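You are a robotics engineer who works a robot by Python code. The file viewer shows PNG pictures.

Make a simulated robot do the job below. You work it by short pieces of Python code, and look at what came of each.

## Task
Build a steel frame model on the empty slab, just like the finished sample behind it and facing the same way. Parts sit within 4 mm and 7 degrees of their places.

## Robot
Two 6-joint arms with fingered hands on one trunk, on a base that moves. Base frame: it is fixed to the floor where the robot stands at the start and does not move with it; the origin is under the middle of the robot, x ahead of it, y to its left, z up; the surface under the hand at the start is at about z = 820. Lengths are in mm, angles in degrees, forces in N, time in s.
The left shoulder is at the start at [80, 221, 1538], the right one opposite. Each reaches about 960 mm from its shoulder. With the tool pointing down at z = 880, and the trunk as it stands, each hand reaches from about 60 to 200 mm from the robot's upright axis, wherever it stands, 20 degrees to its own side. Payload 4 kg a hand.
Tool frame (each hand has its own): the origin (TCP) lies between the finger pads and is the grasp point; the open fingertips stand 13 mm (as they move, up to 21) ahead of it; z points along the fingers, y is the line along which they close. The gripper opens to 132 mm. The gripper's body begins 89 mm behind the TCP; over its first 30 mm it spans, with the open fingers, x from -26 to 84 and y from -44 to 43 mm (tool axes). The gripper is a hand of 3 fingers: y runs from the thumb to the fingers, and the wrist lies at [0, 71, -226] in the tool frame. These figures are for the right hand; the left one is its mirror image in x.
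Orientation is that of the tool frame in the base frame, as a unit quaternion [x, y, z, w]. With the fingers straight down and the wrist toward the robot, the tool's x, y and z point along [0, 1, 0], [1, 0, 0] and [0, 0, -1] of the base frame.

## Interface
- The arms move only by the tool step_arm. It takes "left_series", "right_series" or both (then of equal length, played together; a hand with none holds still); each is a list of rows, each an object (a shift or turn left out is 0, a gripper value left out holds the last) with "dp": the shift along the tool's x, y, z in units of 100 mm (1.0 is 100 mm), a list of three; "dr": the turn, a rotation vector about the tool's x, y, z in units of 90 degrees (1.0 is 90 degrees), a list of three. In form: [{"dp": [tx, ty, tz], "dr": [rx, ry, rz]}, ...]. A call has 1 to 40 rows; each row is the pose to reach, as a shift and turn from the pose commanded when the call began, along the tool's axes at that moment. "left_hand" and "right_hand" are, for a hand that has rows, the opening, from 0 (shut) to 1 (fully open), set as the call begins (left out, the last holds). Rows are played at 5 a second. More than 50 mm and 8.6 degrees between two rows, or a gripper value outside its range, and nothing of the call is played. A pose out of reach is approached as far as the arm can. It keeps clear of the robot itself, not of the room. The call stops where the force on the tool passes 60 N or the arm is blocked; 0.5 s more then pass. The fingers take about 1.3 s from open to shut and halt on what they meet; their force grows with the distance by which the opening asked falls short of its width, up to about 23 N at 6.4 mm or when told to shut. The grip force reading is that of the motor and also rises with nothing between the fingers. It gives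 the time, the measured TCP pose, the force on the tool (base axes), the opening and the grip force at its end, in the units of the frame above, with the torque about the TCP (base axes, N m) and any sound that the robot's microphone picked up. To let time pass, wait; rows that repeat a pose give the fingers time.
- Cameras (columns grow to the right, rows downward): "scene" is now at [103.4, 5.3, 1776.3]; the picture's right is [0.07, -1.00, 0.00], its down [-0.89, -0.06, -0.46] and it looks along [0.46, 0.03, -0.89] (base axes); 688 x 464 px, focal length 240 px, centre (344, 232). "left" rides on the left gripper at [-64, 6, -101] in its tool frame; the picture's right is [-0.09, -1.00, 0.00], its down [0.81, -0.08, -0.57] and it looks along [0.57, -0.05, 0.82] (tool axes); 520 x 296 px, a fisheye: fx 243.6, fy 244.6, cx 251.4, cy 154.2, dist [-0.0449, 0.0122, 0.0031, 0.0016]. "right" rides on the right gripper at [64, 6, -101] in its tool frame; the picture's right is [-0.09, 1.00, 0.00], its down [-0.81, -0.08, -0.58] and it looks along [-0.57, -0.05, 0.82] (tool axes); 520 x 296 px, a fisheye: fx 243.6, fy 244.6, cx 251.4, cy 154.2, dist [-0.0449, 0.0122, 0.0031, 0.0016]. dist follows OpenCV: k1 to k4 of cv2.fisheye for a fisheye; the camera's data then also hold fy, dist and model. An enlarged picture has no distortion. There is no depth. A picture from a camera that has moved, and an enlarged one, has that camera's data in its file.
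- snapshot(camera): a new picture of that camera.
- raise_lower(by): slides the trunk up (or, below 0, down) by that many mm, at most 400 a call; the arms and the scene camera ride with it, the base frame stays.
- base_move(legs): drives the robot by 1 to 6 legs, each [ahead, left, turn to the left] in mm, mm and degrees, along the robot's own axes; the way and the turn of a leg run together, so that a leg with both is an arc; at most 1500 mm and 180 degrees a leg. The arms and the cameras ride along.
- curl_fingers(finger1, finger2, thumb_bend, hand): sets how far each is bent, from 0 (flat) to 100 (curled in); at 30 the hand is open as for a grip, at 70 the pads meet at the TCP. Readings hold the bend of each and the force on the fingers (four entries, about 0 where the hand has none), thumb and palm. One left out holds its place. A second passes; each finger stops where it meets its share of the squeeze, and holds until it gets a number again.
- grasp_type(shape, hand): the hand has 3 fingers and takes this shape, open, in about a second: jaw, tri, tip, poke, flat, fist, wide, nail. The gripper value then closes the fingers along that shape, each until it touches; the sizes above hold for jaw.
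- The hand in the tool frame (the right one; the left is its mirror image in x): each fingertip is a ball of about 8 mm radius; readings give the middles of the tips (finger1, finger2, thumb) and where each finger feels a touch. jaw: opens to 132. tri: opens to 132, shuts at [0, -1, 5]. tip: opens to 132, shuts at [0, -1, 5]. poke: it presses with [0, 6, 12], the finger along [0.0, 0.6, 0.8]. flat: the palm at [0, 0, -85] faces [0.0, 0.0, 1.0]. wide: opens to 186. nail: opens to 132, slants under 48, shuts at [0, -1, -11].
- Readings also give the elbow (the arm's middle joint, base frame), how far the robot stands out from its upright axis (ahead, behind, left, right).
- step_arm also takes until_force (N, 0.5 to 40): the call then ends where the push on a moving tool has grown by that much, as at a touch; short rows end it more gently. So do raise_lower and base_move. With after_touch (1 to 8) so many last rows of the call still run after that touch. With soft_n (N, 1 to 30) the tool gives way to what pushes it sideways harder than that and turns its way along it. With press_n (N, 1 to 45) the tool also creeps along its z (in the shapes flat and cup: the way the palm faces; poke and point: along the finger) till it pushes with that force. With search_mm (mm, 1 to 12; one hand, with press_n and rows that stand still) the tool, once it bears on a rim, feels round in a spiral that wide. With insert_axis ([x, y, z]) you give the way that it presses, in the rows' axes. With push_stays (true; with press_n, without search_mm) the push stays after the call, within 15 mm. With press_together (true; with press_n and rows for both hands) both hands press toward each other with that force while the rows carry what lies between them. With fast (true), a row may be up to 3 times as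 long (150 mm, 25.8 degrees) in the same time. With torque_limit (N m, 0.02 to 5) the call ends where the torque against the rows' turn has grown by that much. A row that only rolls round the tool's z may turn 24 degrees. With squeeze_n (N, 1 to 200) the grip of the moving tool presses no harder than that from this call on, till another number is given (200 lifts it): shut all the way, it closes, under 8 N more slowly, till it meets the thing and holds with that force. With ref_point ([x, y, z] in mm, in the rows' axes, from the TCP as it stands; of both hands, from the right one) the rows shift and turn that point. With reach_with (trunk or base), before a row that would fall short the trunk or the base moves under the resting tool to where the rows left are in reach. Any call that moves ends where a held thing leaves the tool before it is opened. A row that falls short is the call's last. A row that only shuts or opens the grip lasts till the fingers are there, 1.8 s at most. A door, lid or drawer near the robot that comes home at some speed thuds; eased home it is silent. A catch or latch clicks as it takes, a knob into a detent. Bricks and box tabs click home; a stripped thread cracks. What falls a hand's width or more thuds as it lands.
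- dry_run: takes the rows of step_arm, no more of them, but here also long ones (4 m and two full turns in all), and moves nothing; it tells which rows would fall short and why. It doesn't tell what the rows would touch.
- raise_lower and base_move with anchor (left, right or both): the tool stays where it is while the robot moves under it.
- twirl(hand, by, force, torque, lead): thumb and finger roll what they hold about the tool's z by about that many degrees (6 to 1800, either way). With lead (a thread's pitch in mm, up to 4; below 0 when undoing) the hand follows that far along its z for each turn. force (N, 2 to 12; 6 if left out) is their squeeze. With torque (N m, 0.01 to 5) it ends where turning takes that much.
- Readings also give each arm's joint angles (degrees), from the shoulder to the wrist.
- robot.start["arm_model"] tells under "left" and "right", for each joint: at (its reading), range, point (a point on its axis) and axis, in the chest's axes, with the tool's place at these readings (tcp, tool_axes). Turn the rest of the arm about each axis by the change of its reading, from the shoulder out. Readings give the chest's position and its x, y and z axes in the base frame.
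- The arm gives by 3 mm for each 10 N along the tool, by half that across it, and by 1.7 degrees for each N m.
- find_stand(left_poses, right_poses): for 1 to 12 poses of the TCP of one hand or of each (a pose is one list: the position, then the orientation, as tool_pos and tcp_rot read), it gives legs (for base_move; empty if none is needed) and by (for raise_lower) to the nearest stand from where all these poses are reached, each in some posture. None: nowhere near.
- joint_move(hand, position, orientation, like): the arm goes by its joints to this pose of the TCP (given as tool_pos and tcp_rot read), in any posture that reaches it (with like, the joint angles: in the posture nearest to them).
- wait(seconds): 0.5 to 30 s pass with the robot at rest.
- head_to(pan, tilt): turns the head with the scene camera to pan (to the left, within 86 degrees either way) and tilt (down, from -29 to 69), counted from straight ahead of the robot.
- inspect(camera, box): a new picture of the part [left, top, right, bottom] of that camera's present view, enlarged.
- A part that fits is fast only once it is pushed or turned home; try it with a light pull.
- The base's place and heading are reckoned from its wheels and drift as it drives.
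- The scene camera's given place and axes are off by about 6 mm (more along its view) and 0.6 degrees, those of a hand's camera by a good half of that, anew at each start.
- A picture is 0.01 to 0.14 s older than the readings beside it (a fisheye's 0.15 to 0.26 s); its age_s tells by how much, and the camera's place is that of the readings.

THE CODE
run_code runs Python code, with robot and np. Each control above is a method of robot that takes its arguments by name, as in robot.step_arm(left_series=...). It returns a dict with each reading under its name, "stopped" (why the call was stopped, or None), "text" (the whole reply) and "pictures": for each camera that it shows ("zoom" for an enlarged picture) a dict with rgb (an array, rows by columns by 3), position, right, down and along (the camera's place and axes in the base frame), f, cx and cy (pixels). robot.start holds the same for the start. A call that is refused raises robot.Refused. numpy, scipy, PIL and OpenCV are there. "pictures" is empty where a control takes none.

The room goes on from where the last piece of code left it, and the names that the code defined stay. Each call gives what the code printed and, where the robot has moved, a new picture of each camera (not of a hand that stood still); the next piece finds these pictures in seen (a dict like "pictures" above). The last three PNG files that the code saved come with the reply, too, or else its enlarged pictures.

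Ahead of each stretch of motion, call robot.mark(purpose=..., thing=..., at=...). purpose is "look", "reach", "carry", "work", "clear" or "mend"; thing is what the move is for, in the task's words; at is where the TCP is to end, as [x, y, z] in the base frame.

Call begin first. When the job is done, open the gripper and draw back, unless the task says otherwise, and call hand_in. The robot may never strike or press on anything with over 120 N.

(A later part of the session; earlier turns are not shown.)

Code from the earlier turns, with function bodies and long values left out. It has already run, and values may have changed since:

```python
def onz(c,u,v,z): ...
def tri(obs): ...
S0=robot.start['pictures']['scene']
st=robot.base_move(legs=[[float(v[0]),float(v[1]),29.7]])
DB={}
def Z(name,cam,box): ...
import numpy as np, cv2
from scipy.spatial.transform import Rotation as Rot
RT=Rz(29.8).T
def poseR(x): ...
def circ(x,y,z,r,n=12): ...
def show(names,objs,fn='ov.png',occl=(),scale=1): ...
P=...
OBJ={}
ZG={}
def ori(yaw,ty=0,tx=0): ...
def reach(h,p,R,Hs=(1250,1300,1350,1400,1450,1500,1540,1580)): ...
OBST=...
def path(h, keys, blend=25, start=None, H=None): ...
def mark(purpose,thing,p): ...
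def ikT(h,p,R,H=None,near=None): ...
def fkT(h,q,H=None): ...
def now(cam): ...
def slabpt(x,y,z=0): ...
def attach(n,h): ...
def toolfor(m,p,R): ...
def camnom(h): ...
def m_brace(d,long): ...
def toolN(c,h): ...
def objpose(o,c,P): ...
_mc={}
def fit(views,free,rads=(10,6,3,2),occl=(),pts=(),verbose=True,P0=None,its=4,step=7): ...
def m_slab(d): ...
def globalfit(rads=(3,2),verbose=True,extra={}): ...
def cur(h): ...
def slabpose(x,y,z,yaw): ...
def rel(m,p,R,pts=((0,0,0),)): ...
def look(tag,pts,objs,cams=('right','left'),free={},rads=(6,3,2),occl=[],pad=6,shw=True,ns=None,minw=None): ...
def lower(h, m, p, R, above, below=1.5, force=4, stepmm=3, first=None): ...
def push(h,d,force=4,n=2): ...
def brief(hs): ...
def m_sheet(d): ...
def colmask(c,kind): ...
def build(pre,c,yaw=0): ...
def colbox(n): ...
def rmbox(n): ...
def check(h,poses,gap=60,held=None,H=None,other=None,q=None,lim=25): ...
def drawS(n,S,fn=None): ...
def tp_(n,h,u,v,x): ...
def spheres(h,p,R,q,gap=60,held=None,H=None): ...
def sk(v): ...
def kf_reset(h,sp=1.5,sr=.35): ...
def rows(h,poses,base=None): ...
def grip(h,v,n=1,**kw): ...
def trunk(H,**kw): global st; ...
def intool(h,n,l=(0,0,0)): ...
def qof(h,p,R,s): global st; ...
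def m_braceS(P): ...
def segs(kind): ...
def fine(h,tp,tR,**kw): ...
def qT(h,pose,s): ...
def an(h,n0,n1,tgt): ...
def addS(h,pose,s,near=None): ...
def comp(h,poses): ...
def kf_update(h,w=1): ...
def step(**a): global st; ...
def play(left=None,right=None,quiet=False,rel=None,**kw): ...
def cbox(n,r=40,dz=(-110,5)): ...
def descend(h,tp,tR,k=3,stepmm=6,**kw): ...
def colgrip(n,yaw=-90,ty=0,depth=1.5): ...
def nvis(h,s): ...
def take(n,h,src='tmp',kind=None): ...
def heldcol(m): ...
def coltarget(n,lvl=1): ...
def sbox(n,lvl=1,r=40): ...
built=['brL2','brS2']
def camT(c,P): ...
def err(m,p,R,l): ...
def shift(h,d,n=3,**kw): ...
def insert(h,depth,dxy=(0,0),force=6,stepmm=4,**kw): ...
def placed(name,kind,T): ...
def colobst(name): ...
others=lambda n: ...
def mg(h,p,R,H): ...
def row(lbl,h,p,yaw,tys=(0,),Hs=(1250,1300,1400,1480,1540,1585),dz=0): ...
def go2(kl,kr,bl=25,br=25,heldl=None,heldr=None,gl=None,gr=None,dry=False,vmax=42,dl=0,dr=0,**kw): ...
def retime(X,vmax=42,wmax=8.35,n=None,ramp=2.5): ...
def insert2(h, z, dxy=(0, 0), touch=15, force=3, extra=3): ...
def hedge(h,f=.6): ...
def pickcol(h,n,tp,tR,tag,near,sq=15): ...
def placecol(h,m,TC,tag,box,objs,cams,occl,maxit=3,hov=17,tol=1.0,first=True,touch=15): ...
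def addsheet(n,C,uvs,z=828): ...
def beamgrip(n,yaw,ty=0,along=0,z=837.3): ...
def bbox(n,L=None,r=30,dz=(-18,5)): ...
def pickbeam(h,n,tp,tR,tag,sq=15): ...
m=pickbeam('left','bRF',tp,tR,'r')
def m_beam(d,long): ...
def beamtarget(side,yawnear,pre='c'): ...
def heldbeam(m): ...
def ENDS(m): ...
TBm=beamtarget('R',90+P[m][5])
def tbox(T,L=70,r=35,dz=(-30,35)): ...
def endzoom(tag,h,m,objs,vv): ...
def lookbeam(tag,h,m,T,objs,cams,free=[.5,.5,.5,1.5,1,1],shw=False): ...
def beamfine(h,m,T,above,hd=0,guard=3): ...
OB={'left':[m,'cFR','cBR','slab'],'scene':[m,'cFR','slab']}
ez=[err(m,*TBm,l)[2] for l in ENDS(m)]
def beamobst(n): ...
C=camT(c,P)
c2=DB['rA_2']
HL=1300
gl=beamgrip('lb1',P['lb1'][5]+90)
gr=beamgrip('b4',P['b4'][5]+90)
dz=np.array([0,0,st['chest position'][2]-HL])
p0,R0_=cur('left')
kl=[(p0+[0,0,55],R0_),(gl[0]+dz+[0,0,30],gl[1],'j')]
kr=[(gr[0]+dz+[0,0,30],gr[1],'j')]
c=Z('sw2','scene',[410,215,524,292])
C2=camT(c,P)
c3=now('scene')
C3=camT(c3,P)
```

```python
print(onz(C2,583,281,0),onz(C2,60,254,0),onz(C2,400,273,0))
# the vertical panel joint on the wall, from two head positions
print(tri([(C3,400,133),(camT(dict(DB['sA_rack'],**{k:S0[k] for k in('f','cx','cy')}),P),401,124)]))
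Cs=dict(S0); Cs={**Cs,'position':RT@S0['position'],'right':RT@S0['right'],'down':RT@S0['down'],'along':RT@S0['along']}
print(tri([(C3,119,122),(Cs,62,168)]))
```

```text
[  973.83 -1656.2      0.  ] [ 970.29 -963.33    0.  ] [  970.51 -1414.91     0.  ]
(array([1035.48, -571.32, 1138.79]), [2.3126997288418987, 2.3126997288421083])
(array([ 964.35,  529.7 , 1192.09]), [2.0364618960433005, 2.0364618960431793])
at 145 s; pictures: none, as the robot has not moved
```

```python
OBST['wall']=(972,1200,-2000,2000,0,3000)
mark('reach','long beams',gl[0])
go2(kl,kr,bl=40,left_hand=0.23,right_hand=0.23)
trunk(HL)
look('w',bbox('lb1'),['lb1','lb2'],cams=('left',),rads=(14,8,4,2),ns=[1.5]*3+[.1]*3,shw=False)
look('w',bbox('b4'),['b4','b3','b5'],cams=('right',),rads=(14,8,4,2),ns=[1.5]*3+[.1]*3,shw=False)
show(['lw','rw'],{'lw':['lb1','lb2'],'rw':['b4','b3','b5']})
print(cur('left')[0]-gl[0],cur('right')[0]-gr[0])
```

```text
left 18 rows; joint margin 6@15 dq 6 end q [ 11.  49.   0.  49.   9. -59. 166.] {'brR4': (15, 0), 'cFRc': (25, 0), 'cBRb': (22, 0), 'cBRp': (24, 0), 'R1': (7, 0), 'wall': (10, 15)}
right 18 rows; joint margin 12@17 dq 7 end q [ -17.   46.    0.   55.  -13.  -62. -160.] {'wall': (39, 17)}
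left T [ 902.74  -54.2  1147.9     0.1     0.06  178.86] F [ 0.32  0.16 -0.5 ] gap 30.3 ff [0.0, 0.0, 0.2, 0.0, 0.1, 0.1] q [ 11.  48.   0.  51.   9. -60. 166.] 
right T [ 873.06 -438.24 1147.6     0.      0.    178.51] F [-0.94 -0.04  0.6 ] gap 29.3 ff [0.0, 0.0, 0.0, 0.1, 0.0, 0.0] q [ -17.   46.    0.   56.  -13.  -64. -160.] 
t 150.1 H 1580.9 stopped  [] {}
err left [0.48 0.83 0.2 ] [-0.1  -0.06 -0.04]
err right [ 0.25  0.48 -0.1 ] [-0.    0.   -0.17]
left T [901.72 -55.58 869.3    0.1    0.06 178.86] F [ 0.25  0.43 -0.2 ] gap 30.3 ff [0.0, 0.0, 0.1, 0.0, 0.1, 0.0] q [ 11.  48.   0.  51.   9. -60. 166.] 
right T [ 871.37 -438.77  868.4     0.      0.    178.45] F [ 0.14  0.04 -0.5 ] gap 29.3 ff [0.0, 0.0, 0.1, 0.0, 0.0, 0.1] q [ -17.   46.    0.   56.  -13.  -63. -160.] 
t 154.1 H 1302.3 stopped  [] {}
lw/lb1 233/237 0.12; lw/lb2 53/116 0.37
n_left_154.1 [ 1.11  1.57  0.3  -0.02 -0.02 -0.07] +- [0.06 0.09 0.2  0.09 0.1  0.03]
rw/b4 238/238 0.11; rw/b3 53/192 0.63; rw/b5 35/43 0.53
n_right_154.1 [ 1.    0.52  0.02  0.06 -0.02  0.09] +- [0.06 0.09 0.15 0.08 0.09 0.03]
[ 0.57  1.02 32.3 ] [-0.44  0.46 31.12]
at 154 s; pictures: scene, right, left, ov.png
```

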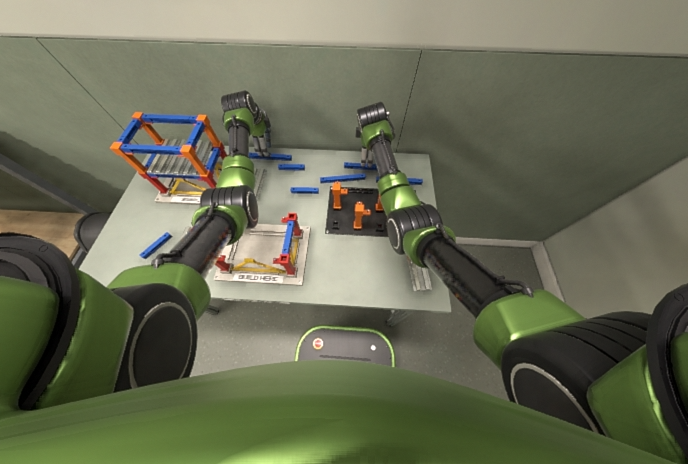

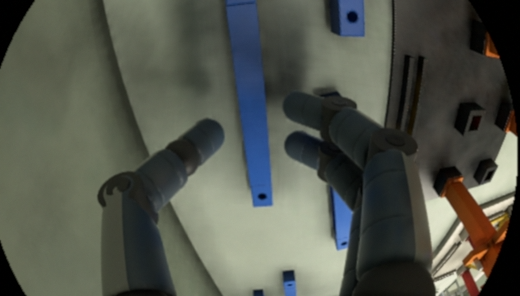

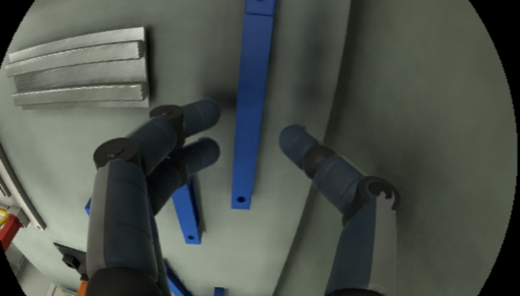

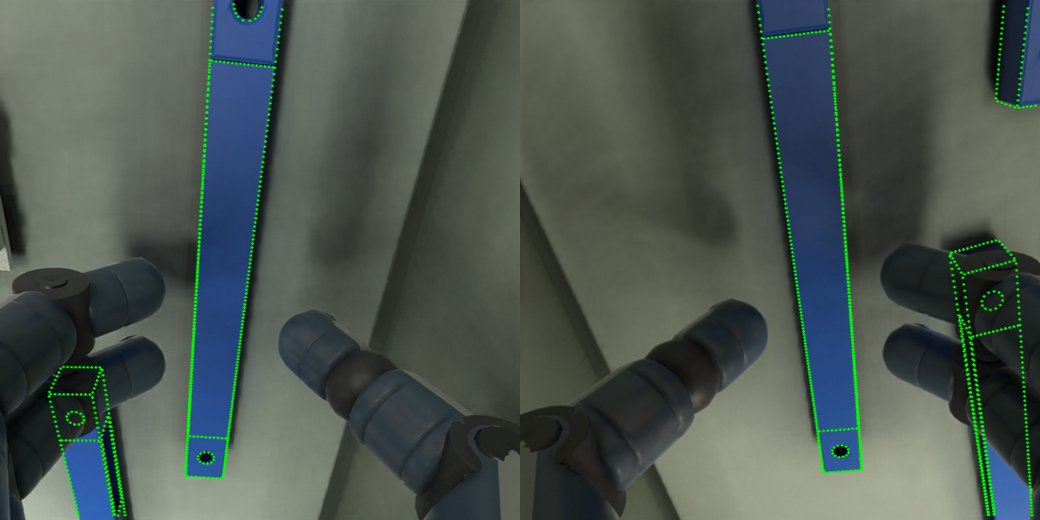

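```python
def dposes(h,tp,tR,n):
    p0,R0=cur(h); rv=Rot.from_matrix(R0.T@tR).as_rotvec(); dz=p0[2]-tp[2]; ps=[]
    for i in range(1,n+1):
        a=min(1,i/max(1,(n+1)//2)); b=i/n; b=b*b*(3-2*b)*.5+b*.5
        ps.append((np.r_[p0[:2]+(tp[:2]-p0[:2])*a,p0[2]-dz*b],R0@Rot.from_rotvec(rv*a).as_matrix()))
    return ps
gl=beamgrip('lb1',P['lb1'][5]+90,along=-13); gr=beamgrip('b4',P['b4'][5]+90,along=14)
mark('reach','long beams',gl[0])
play(left=dposes('left',*gl,6),right=dposes('right',*gr,6),rel=True,until_force=5,quiet=True)
look('x',bbox('lb1'),['lb1'],cams=('left',),rads=(8,4,2),shw=False); look('x',bbox('b4'),['b4'],cams=('right',),rads=(8,4,2),shw=False)
el=gl[1].T@(cur('left')[0]-gl[0]); er=gr[1].T@(cur('right')[0]-gr[0]); print(el,er,st['stopped'])
if max(abs(el[2]),abs(er[2]))<2.5:
    t0=st['time']
    step(left_series=[dict(dp=[0,0,0])],right_series=[dict(dp=[0,0,0])],left_hand=0.0,right_hand=0.0,squeeze_n=15); brief(['left','right'])
    for h,n in(('left','lb1'),('right','b4')):
        P['n_%s_%.1f'%(h,st['time'])]=P['n_%s_%.1f'%(h,t0)].copy(); m=attach(n,h); ZG[n]=0; P[m][2]+=2; P[m][3]=6*np.sign(P[m][5]); P[m][5]+=0
        look('y',bbox(m),[m],cams=(h,),free={m:[1.5,1.5,1.5,1,2,2]},ns=[0]*6,rads=(12,7,3,2),shw=False); print(st[h+'_fingertips'])
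    show(['ly','ry'],{'ly':['lb1_h'],'ry':['b4_h']})
```

```text
lx/lb1 221/228 0.09
n_left_156.3 [-0.65  0.66 -0.85  0.02 -0.   -0.09] +- [0.03 0.08 0.19 0.09 0.1  0.03]
rx/b4 221/226 0.11
n_right_156.3 [-0.01 -0.14 -1.31 -0.   -0.    0.08] +- [0.03 0.08 0.2  0.09 0.1  0.03]
[0.38 0.14 1.75] [0.67 0.18 1.71] None
left T [901.78 -44.21 834.1    0.1    0.06 178.86] F [-0.25 -0.43 -0.4 ] gap 7.1 ff [8.2, 7.3, 0.0, 0.0, 14.3, 0.0] q [ 12.  49.   0.  44.  11. -54. 164.] [[-10.4, 7.9, 5.4], [12.2, 8.2, 2.9], [-0.5, -7.9, 1.0]]
right T [ 872.66 -453.22  836.6     0.      0.    178.45] F [1.46 0.54 0.  ] gap 8.6 ff [6.8, 7.7, 0.0, 0.1, 14.5, 0.1] q [ -16.   44.    0.   53.  -13.  -59. -160.] [[11.8, 7.6, 2.5], [-11.2, 7.2, 4.5], [0.2, -7.6, 2.1]]
t 157.7 H 1301.1 stopped  [] {}
ly/lb1_h 215/224 0.15
n_left_157.7 [-0.65  0.66 -0.85  0.02 -0.   -0.09] +- []
lb1_h [  0.38  12.39   4.15  -6.07  -0.25 -90.87] +- [0.04 0.06 0.21 0.89 0.17 0.04]
[[-11.7, 11.0, 5.0], [12.3, 10.7, 4.3], [0.1, -11.7, 2.8]]
ry/b4_h 216/223 0.10
n_right_157.7 [-0.01 -0.14 -1.31 -0.   -0.    0.08] +- []
b4_h [ -0.47 -14.77   4.68  -5.99   0.61 -90.16] +- [0.04 0.09 0.28 0.87 0.2  0.04]
[[12.6, 10.9, 4.6], [-12.4, 10.0, 5.2], [-0.2, -12.5, 2.8]]
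at 158 s; pictures: scene, right, left, ov.png
```

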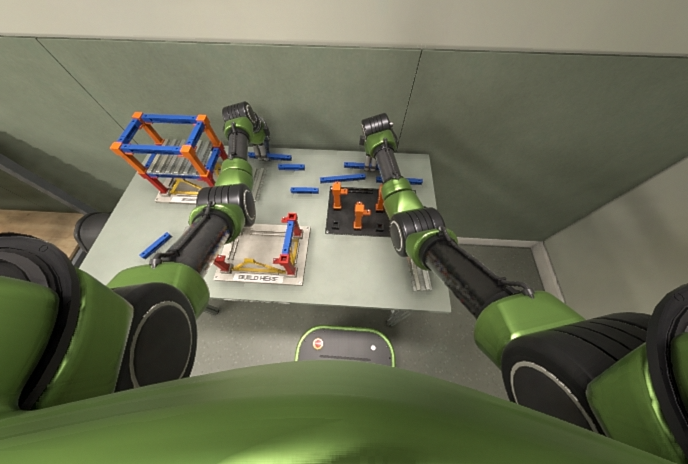

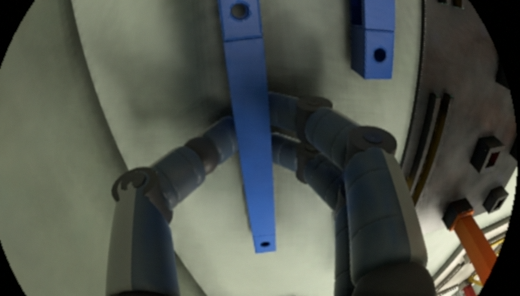

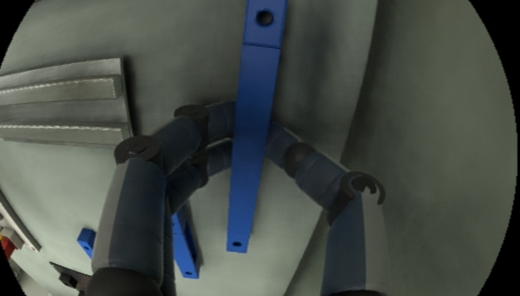

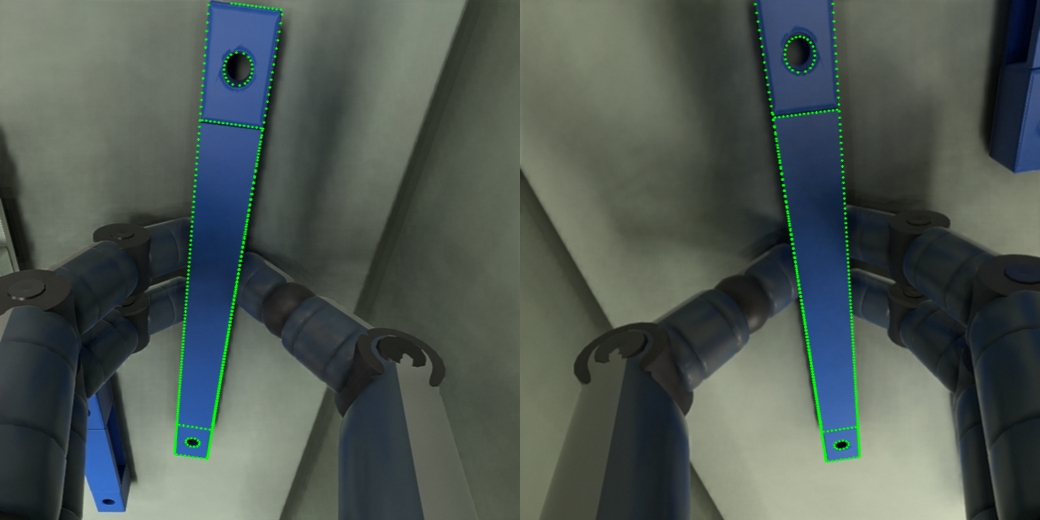

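```python
_mb=m_beam
def m_beam(d,long):
    S,B=_mb(d,long); e,w,hh,hr,hs,ft=d; s=hs+(35 if long else 0); L=s+e; a=hr+.15
    S=S+circ(s,0,-hh,hr)+circ(-s,0,-hh,hr)
    B=[(-s+a,s-a,-w,w,-hh,0),(s+a,L,-w,w,-hh,0),(-L,-s-a,-w,w,-hh,0),(-L,L,a,w,-hh,0),(-L,L,-w,-a,-hh,0)]
    return S,B
_mc.clear()
for n,m in(('ly','lb1_h'),('ry','b4_h')): fit({n:[m]},{m:[1,1,1,3,1,1]},rads=(5,3,2))
TF=beamtarget('F',180+P['lb1_h'][5]); TBk=beamtarget('B',180+P['b4_h'][5])
for up in(0,27):
    print('L front',reach('left',*toolfor('lb1_h',TF[0]+[0,0,up],TF[1]),(1420,1440,1460,1480,1500,1540)))
    print('R back',reach('right',*toolfor('b4_h',TBk[0]+[0,0,up],TBk[1]),(1420,1440,1460,1480,1500,1540)))
Hs=(1420,1440,1460,1480,1500,1540)
row('bLF','left',[*P['bLF'][:2],836],P['bLF'][5]+90,(0,-6,-10),Hs,30)
row('Lside','left',slabpt(0,100,98),-90,(0,-8),Hs,27)
row('shB','left',[*P['shB'][:2],838],-90,(0,),Hs,30);row('shB','left',[*P['shB'][:2]-[25,0],838],-90,(0,),Hs,30);row('shL','left',[*P['shL'][:2],838],-93,(0,),Hs,30);row('shR','right',[*P['shR'][:2],838],-83,(0,),Hs,30)
for y in(57,0,-57): row('deck%d'%y,'left',slabpt(0,y,112),-90,(0,),Hs,15)
row('deckR','right',slabpt(0,-57,112),-90,(0,),Hs,15)
```

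```text
ly/lb1_h 180/190 0.11
lb1_h [  0.36  12.43   4.01  -4.05  -0.17 -90.88] +- [0.04 0.06 0.22 0.51 0.16 0.04]
ry/b4_h 221/235 0.11
b4_h [ -0.47 -14.74   4.74  -6.04   0.65 -90.17] +- [0.04 0.08 0.25 0.55 0.18 0.04]
pin distance 148.87036231896897
pin distance 149.16716369726822
L front 1420:5(141,-80,162) 1440:8(138,-76,161) 1460:11(135,-72,160) 1480:11(132,-69,160) 1500:12(129,-65,159) 1540:14(123,-59,157)
R back 1420:30(71,-84,-126) 1440:33(69,-81,-124) 1460:36(66,-78,-123) 1480:39(63,-75,-121) 1500:42(59,-72,-119) 1540:48(50,-66,-115)
L front 1420:1(145,-86,163) 1440:4(142,-81,162) 1460:7(139,-77,161) 1480:10(136,-74,161) 1500:11(133,-70,160) 1540:13(127,-63,158)
R back 1420:27(75,-87,-127) 1440:29(72,-85,-126) 1460:32(70,-82,-125) 1480:35(67,-79,-123) 1500:38(64,-76,-122) 1540:44(57,-70,-118)
bLF       l yaw 237 ty 0 1420:-3(88,-175) 1440:-3(85,-174) 1460:-3(81,-174) 1480:-2(77,-174) 1500:-2(73,-174) 1540:-1(64,-173)
bLF       l yaw 237 ty -6 1420:-1(88,-172) 1440:0(84,-171) 1460:0(81,-170) 1480:0(77,-170) 1500:1(73,-168) 1540:3(63,-166)
bLF       l yaw 237 ty -10 1420:0(87,-170) 1440:0(83,-169) 1460:1(80,-168) 1480:2(76,-167) 1500:4(72,-165) 1540:7(62,-161)
Lside     l yaw -90 ty 0 1420:9(125,-120) 1440:11(123,-117) 1460:14(120,-115) 1480:17(117,-113) 1500:20(114,-111) 1540:25(108,-107)
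Lside     l yaw -90 ty -8 1420:3(120,-124) 1440:6(118,-122) 1460:8(115,-120) 1480:11(113,-117) 1500:14(110,-115) 1540:19(104,-111)
shB       l yaw -90 ty 0 1420:28(53,-93) 1440:31(48,-91) 1460:34(42,-88) 1480:32(34,-84) 1500:18(20,-77) 1540:--
shB       l yaw -90 ty 0 1420:26(62,-96) 1440:29(58,-93) 1460:32(53,-91) 1480:35(47,-88) 1500:38(40,-84) 1540:--
shL       l yaw -93 ty 0 1420:38(99,-130) 1440:40(95,-128) 1460:42(92,-127) 1480:43(88,-125) 1500:45(84,-123) 1540:49(76,-118)
shR       r yaw -83 ty 0 1420:1(112,81) 1440:4(109,79) 1460:7(105,77) 1480:9(102,75) 1500:12(98,73) 1540:17(90,69)
deck57    l yaw -90 ty 0 1420:4(128,-116) 1440:7(126,-114) 1460:9(123,-111) 1480:12(121,-109) 1500:15(118,-106) 1540:20(112,-102)
deck0     l yaw -90 ty 0 1420:-1(128,-109) 1440:0(126,-106) 1460:3(124,-103) 1480:5(121,-101) 1500:8(118,-98) 1540:13(112,-94)
deck-57   l yaw -90 ty 0 1420:-8(127,-102) 1440:-5(125,-99) 1460:-3(122,-96) 1480:0(120,-93) 1500:1(117,-91) 1540:6(111,-86)
deckR     r yaw -90 ty 0 1420:26(97,144) 1440:27(95,143) 1460:29(92,142) 1480:30(90,140) 1500:31(87,139) 1540:34(81,136)
at 158 s; pictures: none, as the robot has not moved
```

```python
m='lb1_h'; tp,tR=toolfor(m,TF[0]+[0,0,27],TF[1])
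mark('carry','long beam',tp-[0,0,27])
trunk(1495)
keys=[(tp+[25,0,45],tR),(tp,tR)]
ps=retime(path('left',keys,blend=40),vmax=40); mm,b=check('left',ps,9,heldbeam(m))
if mm>2 and min(v[0] for v in b.values())>=5:
    play(left=ps)
    OB={'left':[m,'cFL','cFR','slab'],'scene':[m,'cFR','slab']}
    vv=lookbeam('z','left',m,TF,OB,('left','scene'),free=[1,1,1,2,1.5,1.5],shw=True); print(hedge('left'))
```

```text
left T [ 902.13  -42.79 1028.6     0.1     0.06  178.86] F [-0.45  0.03 -0.5 ] gap 7.5 ff [10.1, 7.9, 0.0, 0.0, 16.4, 0.0] q [ 12.  49.   0.  45.  10. -55. 164.] [[-11.5, 8.5, 3.8], [12.0, 7.8, 3.3], [-0.3, -7.8, 2.2]]
right T [ 873.77 -452.48 1028.4     0.      0.    178.45] F [ 0.81 -0.   -1.7 ] gap 8.5 ff [7.7, 9.3, 0.0, 0.1, 16.8, 0.0] q [ -16.   44.    0.   53.  -13.  -59. -160.] [[12.4, 8.6, 3.9], [-11.1, 7.8, 4.9], [0.6, -7.8, 2.3]]
t 160.7 H 1490.3 stopped  [] {}
left 16 rows; joint margin 4@7 dq 12 end q [ 21. -29.   0. 136.  12. -72. 160.] {'wall': (23, 0), 'sample': (47, 2), 'cFR': (9, 15), 'cFRp': (14, 15), 'cFL': (9, 15), 'cFLq': (14, 15), 'R1': (16, 15)}
left T [ 457.42 -106.97 1007.3     0.06   -4.05 -178.94] F [ 0.15  0.26 -1.  ] gap 7.4 ff [10.8, 9.4, 0.0, 0.0, 19.0, 0.0] q [ 18. -22.   0. 137.  10. -80. 164.] [[-11.1, 7.8, 5.2], [12.0, 8.9, 4.3], [0.2, -8.5, 3.3]]
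t 164.9 H 1492.1 stopped  [] {'left hand out of reach, approached as far as the arm can': "row 14 (row 14: the arm would meet the robot's body; short by 18.0 mm and 0.0 degrees)"}
lb1_h [  0.84  12.23   4.61  -5.22   0.29 -91.18]
rel rot [-0.48 -1.08 -0.52] [29.76  1.41 62.51] [28.39  1.42 63.76]
[1.2  0.34 0.  ]
at 165 s; pictures: scene, right, left, ov.png
```

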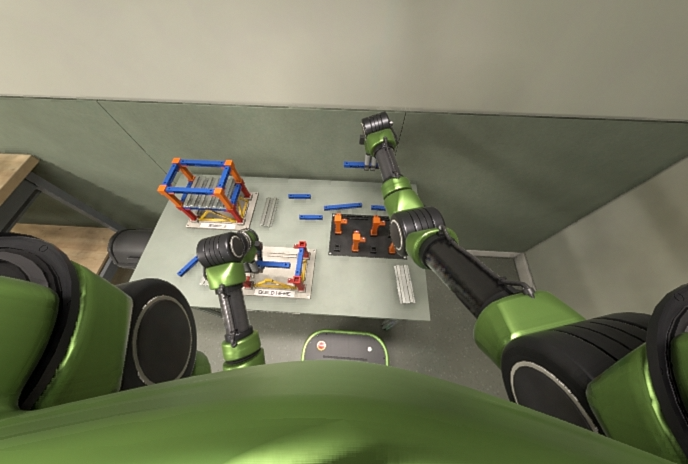

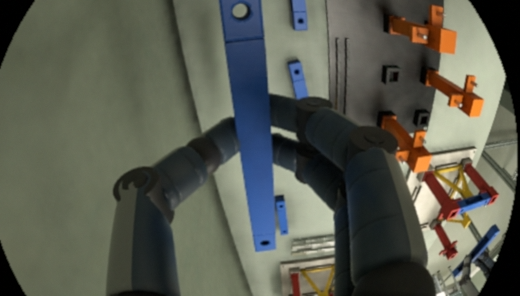

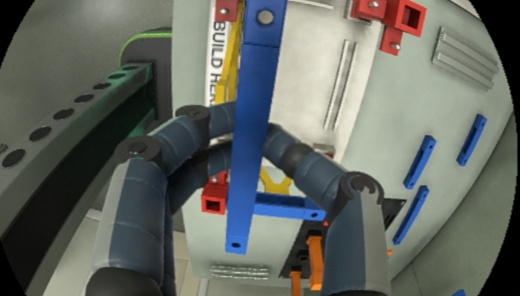

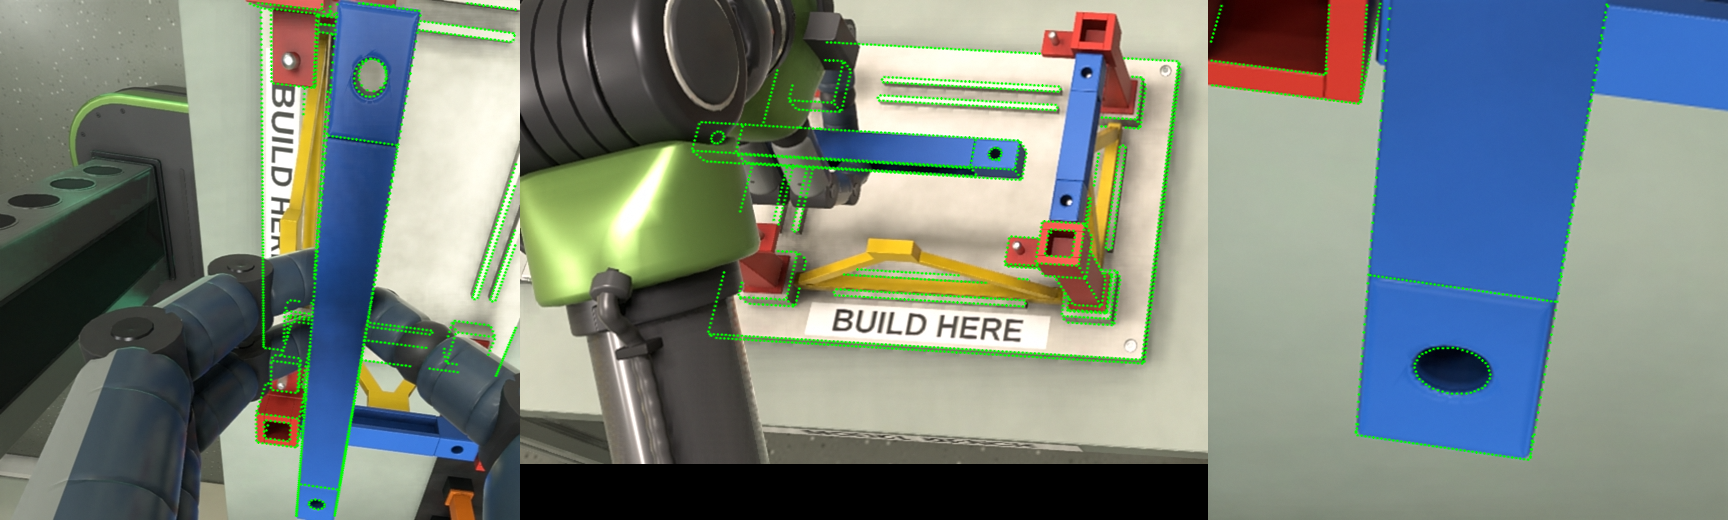

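```python
def dry(h,ps):
    t=robot.dry_run(**{h+'_series':rows(h,ps[:40],cur(h))})['text'].split('\n')[0]; print(t); return t.startswith('every row')
kf_reset('left',1.2,.25)
TBk=beamtarget('B',180+P['lb1_h'][5]); TF=beamtarget('F',180+P['b4_h'][5])
tp,tR=toolfor(m,TBk[0]+[0,0,27],TBk[1])
keys=[(tp+[-8,0,22],tR),(tp,tR)]
ps=retime(path('left',keys,blend=25),vmax=30); mm,b=check('left',ps,9,heldbeam(m))
ok=dry('left',ps+[(tp-[0,0,30],tR)])
print('R front',reach('right',*toolfor('b4_h',TF[0]+[0,0,27],TF[1]),(1492,)))
```

```text
pin distance 149.16716369726822
pin distance 148.87036231896897
left 7 rows; joint margin 2@5 dq 4 end q [ 12.  -7.   0. 119.   6. -77. 170.] {'cBR': (9, 6), 'cBL': (9, 6), 'cBRq': (15, 6), 'cBLp': (15, 6), 'R1': (16, 6)}
every row is in reach
R front 1492:25(82,-89,-115)
at 165 s; pictures: scene
```

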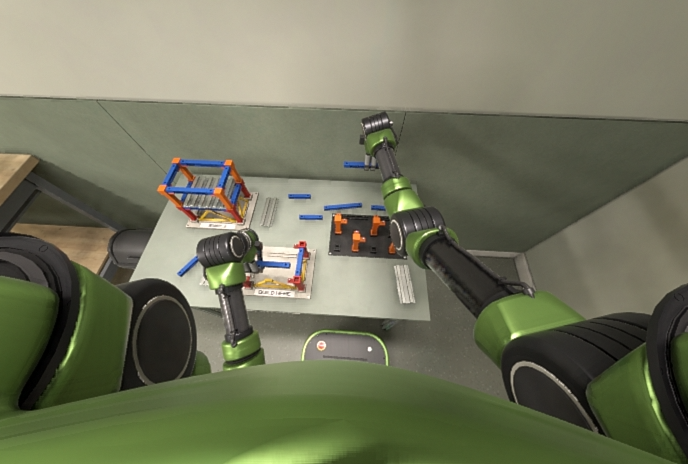

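```python
mark('carry','long beam',tp-[0,0,27])
play(left=ps,rel=True)
OB={'left':[m,'cBL','cBR','slab'],'scene':[m,'cBR','slab']}
vv=lookbeam('A','left',m,TBk,OB,('left','scene'),free=[1,1,1,2,1.5,1.5],shw=True); print(hedge('left'))
```

```text
left T [ 559.14 -107.84  971.     -0.38   -4.95 -178.41] F [ 0.35  0.61 -0.8 ] gap 7.4 ff [11.1, 9.6, 0.1, 0.1, 19.3, 0.1] q [ 12.  -8.   0. 119.   6. -76. 170.] [[-11.0, 8.0, 5.0], [12.4, 7.7, 4.7], [0.0, -7.9, 3.4]]
t 166.7 H 1492.1 stopped  [] {}
lb1_h [  0.83  12.28   4.41  -5.13   0.41 -91.18]
rel rot [-0.08 -0.16  0.32] [ 1.32  0.73 26.99] [ 2.16  0.74 27.2 ]
[ 0.25 -0.46  0.  ]
at 167 s; pictures: scene, left, ov.png
```

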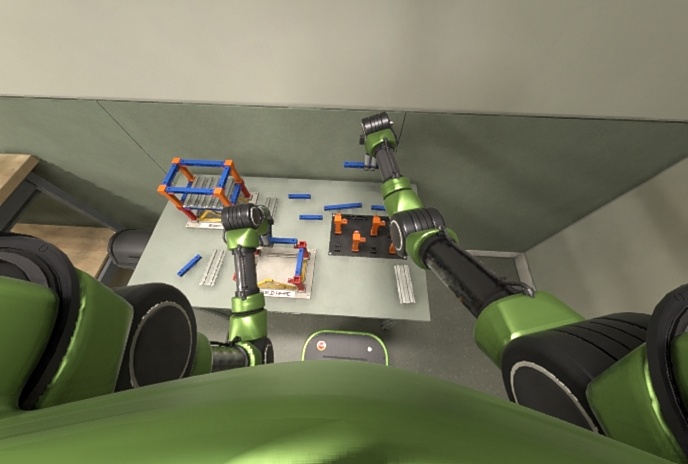

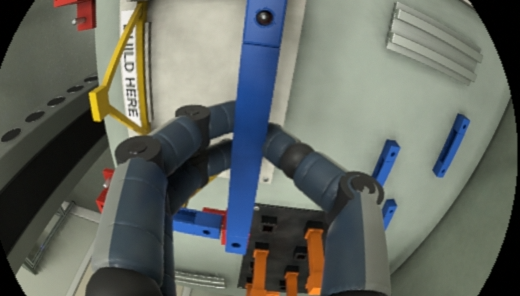

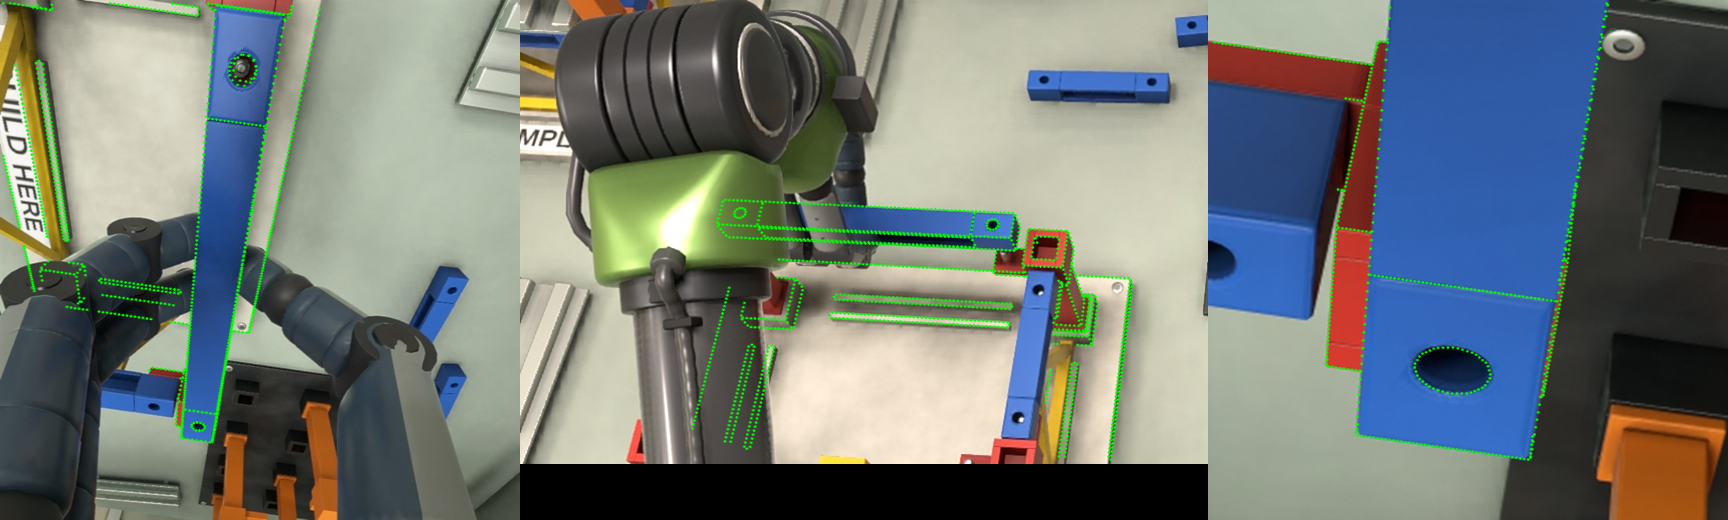

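```python
def placebeam(h,m,T,tag,OB,cams,tol=1.2,maxit=3):
    beamfine(h,m,T,14.5,hedge(h))
    for i in range(maxit):
        lookbeam(tag+str(i),h,m,T,OB,cams)
        E=np.array([err(m,*T,l) for l in ENDS(m)])
        if np.abs(E[:,:2]).max()<tol and abs(E[0,2]-E[1,2])<2.5: break
        if i==maxit-1: print('not aligned'); return False
        tp,tR=toolfor(m,T[0]+[0,0,max(14,min(15.5,E[:,2].mean()))],T[1]); fine(h,tp,tR,quiet=True)
    e=E.mean(0); insert2(h,e[2],-e[:2]*.6,touch=11,force=4)
    lookbeam(tag+'i',h,m,T,OB,cams,free=[1,1,1,2,1.5,1.5])
    return max(err(m,*T,l)[2] for l in ENDS(m))<2.2
def letgo(h,m,T,name,thing,tag,refs,cams,opening=.24):
    mark('clear',thing,cur(h)[0]+[0,0,30]); grip(h,opening)
    placed(name,OBJ[m][0],T); L=ENDS(m)[0][0]+30
    look(tag,tbox(T,L),[name]+refs+['slab'],cams=cams,free={name:[1,1,1,2,1,1],**{r:[.5,.5,.2,.5,.5,1] for r in refs}},occl=built)
    rel(name,*T,ENDS(m)); beamobst(name)
mark('work','long beam',toolfor(m,*TBk)[0])
ok=placebeam('left',m,TBk,'B',OB,('left','scene')); print(ok)
if ok: letgo('left',m,TBk,'B1','long beam','C',['cBR'],('left','scene'))
```

```text
lb1_h [  0.83  12.3    4.33  -5.19   0.48 -91.18]
rel rot [-0.22 -0.15 -0.24] [ 1.02  0.08 14.26] [ 0.39  0.08 14.83]
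left T [ 559.29 -109.19  945.6    -0.3    -5.05 -178.92] F [-0.83  0.36  0.7 ] gap 7.7 ff [12.3, 10.0, 0.0, 0.0, 21.1, 0.1] q [ 12.  -8.   0. 115.   6. -72. 169.] [[-10.9, 7.0, 4.9], [12.1, 8.6, 4.0], [-0.1, -7.4, 3.1]]
t 170.3 H 1492.0 stopped stopped in row 8 (left hand): the force on the tool changed by as much as was asked; the commanded pose now li [] {}
lb1_h [  0.66  12.56   4.85  -5.42   0.02 -91.18]
rel rot [ 0.08 -0.38 -0.25] [1.61 0.17 1.11] [0.96 0.17 0.91]
True
left T [ 558.94 -108.99  945.7    -0.3    -5.05 -178.92] F [-0.74  0.31  0.2 ] gap 33.2 ff [0.0, 0.1, 0.0, 0.1, 0.1, 0.0] q [ 12.  -8.   0. 115.   6. -72. 169.] 
t 171.6 H 1492.1 stopped  [] {}
[[-12.6, 23.1, 4.9], [12.2, 24.0, 4.8], [0.1, -25.4, 4.4]]
lC/B1 189/196 0.16; lC/cBR 40/42 0.19; lC/slab 199/285 0.17; sC/B1 101/220 0.40; sC/cBR 86/103 0.32; sC/slab 258/374 0.25
n_left_171.6 [-0.96  0.08 -0.14  0.02 -0.05 -0.06] +- [0.14 0.16 0.18 0.07 0.06 0.05]
n_scene_171.6 [ 0.37 -0.16  0.2   0.01  0.03  0.  ] +- [0.68 0.66 0.63 0.04 0.04 0.05]
B1 [ 557.85 -121.33  949.67    0.06    0.18   89.89] +- [0.15 0.16 0.28 0.59 0.19 0.07]
cBR [ 557.45 -222.09  952.17    0.08    0.03 -179.96] +- [0.18 0.17 0.16 0.16 0.18 0.42]
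rel rot [-0.18  0.06 -0.29] [0.91 0.35 0.03] [0.17 0.35 0.5 ]
at 172 s; pictures: scene, left, ov.png
```

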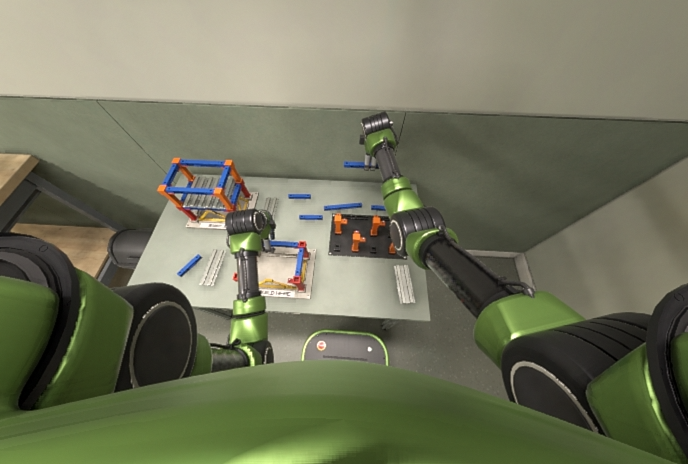

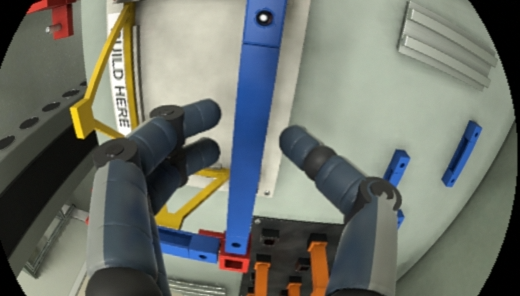

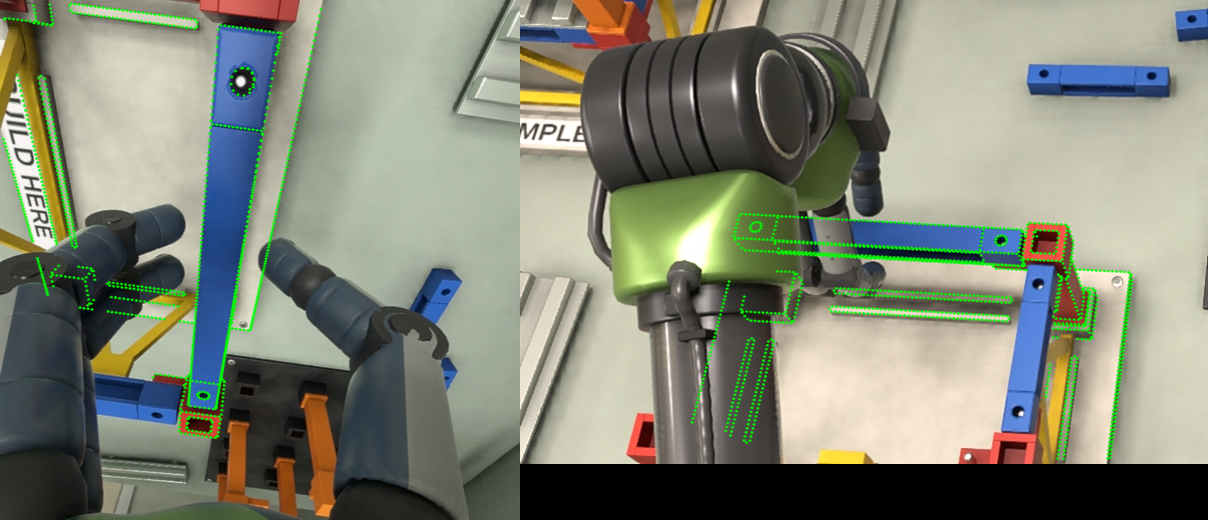

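```python
OBST['shL']=(418,567,110,174,800,838)
n='bLF'; tp,tR=beamgrip(n,P[n][5]+90-14); p0,R0_=cur('left')
keys=[(p0+[0,0,60],R0_),([520,90,1000],ori(198)),(tp+[0,0,75],tR),(tp+[0,0,26],tR)]
ps=retime(path('left',keys,blend=40)); mm,b=check('left',ps,34); ok=dry('left',ps+[(tp,tR)])
if ok and mm>1 and min(v[0] for v in b.values())>=2:
    mark('reach','short beam',tp); play(left=ps,left_hand=0.27)
    vv=look('D',bbox(n),[n],cams=('left',),rads=(14,8,4,2),ns=[1.2]*3+[.1]*3,shw=False)
    print(cur('left')[0]-ps[-1][0])
    m=pickbeam('left','bLF',tp,tR,'E')
```

```text
left 14 rows; joint margin 3@1 dq 8 end q [ 56.  10.   0.  80.  10. -51. 164.] {'B1': (8, 0)}
every row is in reach
left T [ 492.25  235.74  862.1     0.23    0.03 -136.24] F [-0.07  1.08 -1.  ] gap 36.7 ff [0.1, 0.0, 0.0, 0.0, 0.1, 0.1] q [ 56.   9.   0.  81.  10. -51. 165.] 
t 175.1 H 1492.9 stopped  [] {}
lD/bLF 253/275 0.38
n_left_175.1 [ 0.37  0.16  1.55  0.05 -0.09 -0.14] +- [0.08 0.08 0.2  0.09 0.09 0.05]
[-1.07  0.96  0.35]
lE/bLF 230/273 0.39
n_left_176.8 [-0.32  0.36 -1.3   0.06 -0.07 -0.11] +- [0.06 0.06 0.17 0.09 0.09 0.05]
grip error in tool [-0.23 -0.38  0.9 ] None [0.0, 0.1, 0.0, 0.1, 0.1, 0.0]
left T [ 493.55  234.99  837.5    -0.24    0.08 -136.82] F [ 0.42  0.33 -0.1 ] gap 14.8 ff [0.0, 0.5, 0.0, 0.1, 0.4, 0.1] q [ 56.  10.   0.  76.  11. -46. 163.] [None, [11.1, 4.9, 0.8], [0.7, -10.3, 1.4]]
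t 178.5 H 1492.9 stopped  [] {}
[[-11.9, 15.3, 4.3], [11.6, 9.6, 5.0], [0.0, -18.5, 3.8]]
lEg/bLF_h 41/272 0.72
n_left_178.5 [-0.32  0.36 -1.3   0.06 -0.07 -0.11] +- []
bLF_h [ -0.12   0.59   2.43  -0.85  -0.   -75.62] +- [0.13 0.18 0.43 0.82 0.42 0.27]
at 178 s; pictures: scene, left, ov.png
```

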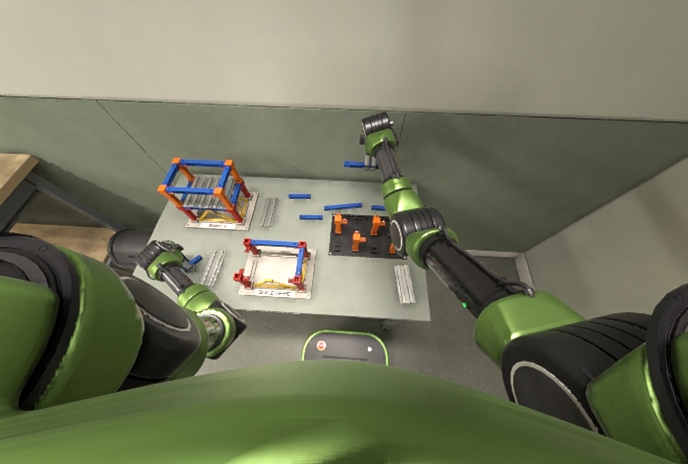

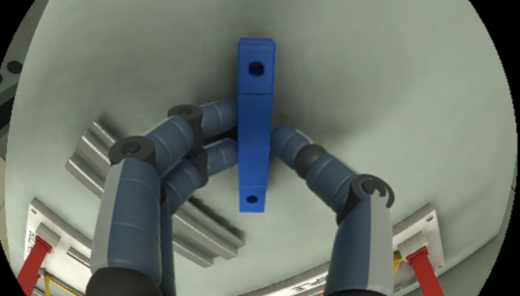

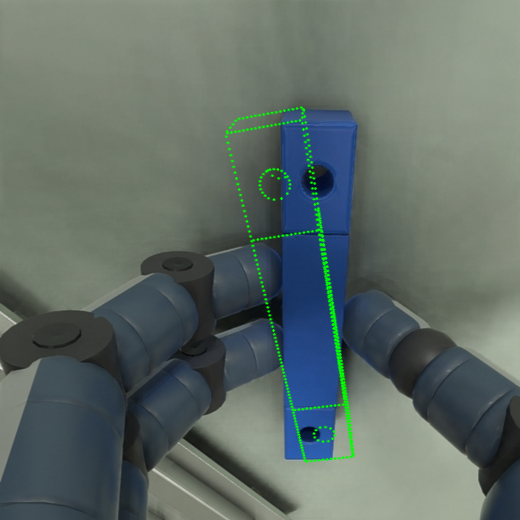

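```python
grip('left',0.0,squeeze_n=15)
P['n_left_%.1f'%st['time']]=P['n_left_176.8'].copy()
P[m][:]=[0,0.5,4,-5,0,-88]
vv=look('F',bbox(m),[m],cams=('left',),free={m:[1.5,1.5,1.5,2,2,3]},ns=[0]*6,rads=(16,10,6,3,2))
```

```text
left T [ 493.6   235.08  837.3    -0.24    0.08 -136.82] F [-0.26 -0.66  0.6 ] gap 12.0 ff [6.3, 8.2, 0.2, 0.1, 13.2, 0.0] q [ 56.  10.   0.  76.  11. -46. 163.] [[-12.0, 7.6, 3.3], [10.9, 4.4, 3.3], [0.5, -11.6, 1.3]]
t 179.3 H 1492.9 stopped  [] {}
[[-12.6, 10.2, 3.9], [11.4, 6.5, 3.8], [0.7, -14.6, 2.0]]
lF/bLF_h 234/282 0.34
n_left_179.3 [-0.32  0.36 -1.3   0.06 -0.07 -0.11] +- []
bLF_h [ -1.78   1.82   4.93  -4.18  -1.03 -83.07] +- [0.03 0.11 0.24 0.21 0.24 0.05]
at 179 s; pictures: scene, ov.png
```

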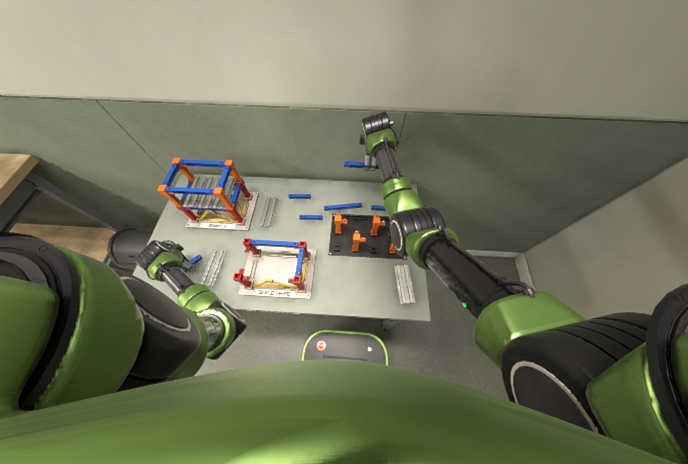

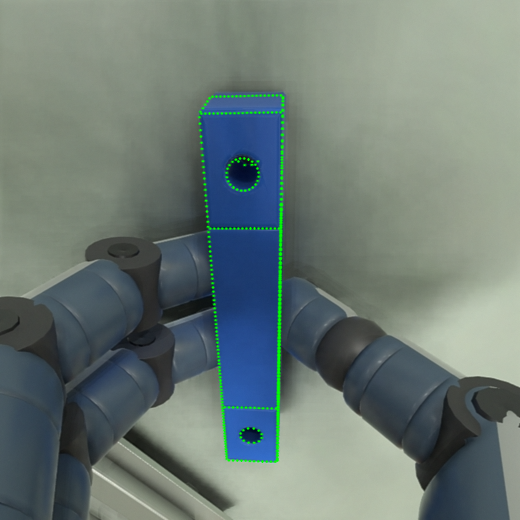

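```python
LW=fkT('left',[76,2,0,98,-22,-92,-60])[:2]; print(LW[0])
p0,R0_=cur('left'); kl=[(p0+[0,0,90],R0_),(*LW,'j')]
mr='b4_h'; TF=beamtarget('F',180+P[mr][5]); tp,tR=toolfor(mr,TF[0]+[0,0,27],TF[1])
kr=[([600,-280,1030],tR),(tp+[12,-8,45],tR),(tp,tR)]
a,b=go2(kl,kr,bl=30,br=40,heldl=heldbeam('bLF_h'),heldr=heldbeam(mr),dry=True,dr=18)
print(np.array([x[0] for x in a[::4]]))
```

```text
[300.66 282.19 915.01]
pin distance 148.87036231896897
left 35 rows; joint margin 7@2 dq 9 end q [ 76.   2.   0.  98. -22. -92. -60.] {'table': (10, 0), 'shL': (24, 0)}
right 35 rows; joint margin 12@0 dq 7 end q [ -69.   22.    0.   82.  -31.  -89. -116.] {'wall': (44, 0), 'cFR': (9, 34), 'cFRp': (14, 34), 'cFL': (9, 34), 'cFLq': (14, 34), 'R1': (16, 34)}
every row is in reach
[[493.28 235.44 844.36]
 [455.45 256.25 924.82]
 [388.74 302.21 938.06]
 [348.87 342.05 960.61]
 [334.37 366.79 975.56]
 [333.32 369.04 971.59]
 [328.88 344.48 948.96]
 [307.57 294.76 920.13]
 [300.66 282.19 915.01]]
at 179 s; pictures: scene
```

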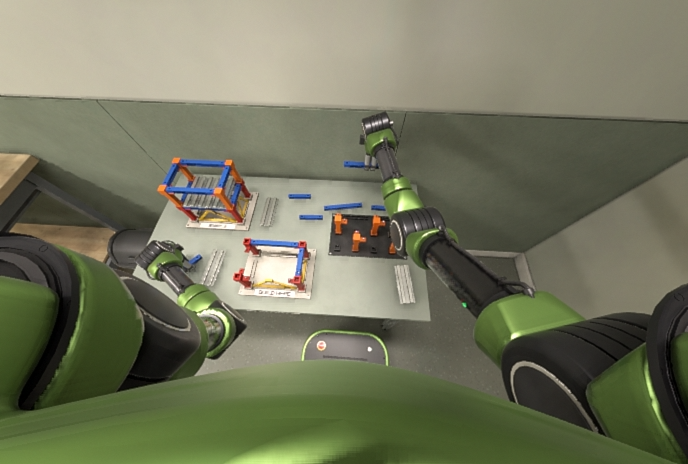

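```python
LW=fkT('left',[66,8,0,98,-22,-90,-60])[:2]; print(LW[0])
kl=[(p0+[0,0,90],R0_),(*LW,'j')]
a,b=go2(kl,kr,bl=30,br=40,heldl=heldbeam('bLF_h'),heldr=heldbeam(mr),dry=True,dr=18)
mm,bb=check('right',b+[(tp-[0,0,30],tR)],9,None,other=a)
if bb.get('arm',(99,))[0]>15:
    mark('carry','long beam',tp-[0,0,27])
    go2(kl,kr,bl=30,br=40,heldl=heldbeam('bLF_h'),heldr=heldbeam(mr),dr=18)
    OB={'right':[mr,'cFL','cFR','slab','brL2']}
    vv=lookbeam('G2','right',mr,TF,OB,('right',),free=[1,1,1,2,1.5,1.5],shw=True); print(hedge('right'))
```

```text
[405.85 314.94 970.98]
left 35 rows; joint margin 7@2 dq 8 end q [ 66.   8.   0.  98. -22. -90. -60.] {'table': (10, 0), 'shL': (24, 0), 'arm': (42, 34)}
right 35 rows; joint margin 12@0 dq 7 end q [ -69.   22.    0.   82.  -31.  -89. -116.] {'wall': (44, 0), 'cFR': (9, 34), 'cFRp': (14, 34), 'cFL': (9, 34), 'cFLq': (14, 34), 'R1': (16, 34), 'arm': (42, 34)}
every row is in reach
right 36 rows; joint margin 12@0 dq 7 end q [ -69.   21.    0.   78.  -31.  -85. -113.] {'wall': (44, 17), 'arm': (31, 35), 'brF3': (16, 35), 'brF4': (0, 35)}
left 35 rows; joint margin 7@2 dq 8 end q [ 66.   8.   0.  98. -22. -90. -60.] {'table': (10, 0), 'shL': (24, 0), 'arm': (42, 34)}
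right 35 rows; joint margin 12@0 dq 7 end q [ -69.   22.    0.   82.  -31.  -89. -116.] {'wall': (44, 0), 'cFR': (9, 34), 'cFRp': (14, 34), 'cFL': (9, 34), 'cFLq': (14, 34), 'R1': (16, 34), 'arm': (42, 34)}
left T [405.4  315.09 968.6   27.69 -26.05  -6.66] F [-0.06  0.5  -1.1 ] gap 11.7 ff [7.0, 8.9, 0.1, 0.0, 13.8, 0.0] q [ 66.   8.   0.  98. -22. -90. -60.] [[-11.3, 6.8, 2.6], [11.1, 3.4, 3.2], [0.7, -11.3, 2.0]]
right T [ 429.64 -134.97  971.3    -0.78   -5.75 -179.82] F [-0.33  0.42  0.  ] gap 7.7 ff [9.2, 11.9, 0.0, 0.1, 18.7, 0.0] q [ -68.   22.    0.   82.  -31.  -89. -116.] [[12.0, 7.2, 4.2], [-11.0, 6.7, 4.5], [0.1, -9.5, 1.6]]
t 186.8 H 1491.7 stopped  [] {}
err left [-0.45  0.15 -2.38] [-0.02  0.09  0.03]
err right [ 2.74  1.7  -0.29] [ 0.11 -0.29 -0.33]
b4_h [ -0.89 -14.68   4.69  -5.44   1.99 -91.3 ]
rel rot [-1.42  0.46 -1.27] [ 4.51  1.88 25.36] [ 1.23  1.94 29.03]
[0.87 0.97 0.  ]
at 187 s; pictures: scene, right, left, ov.png
```

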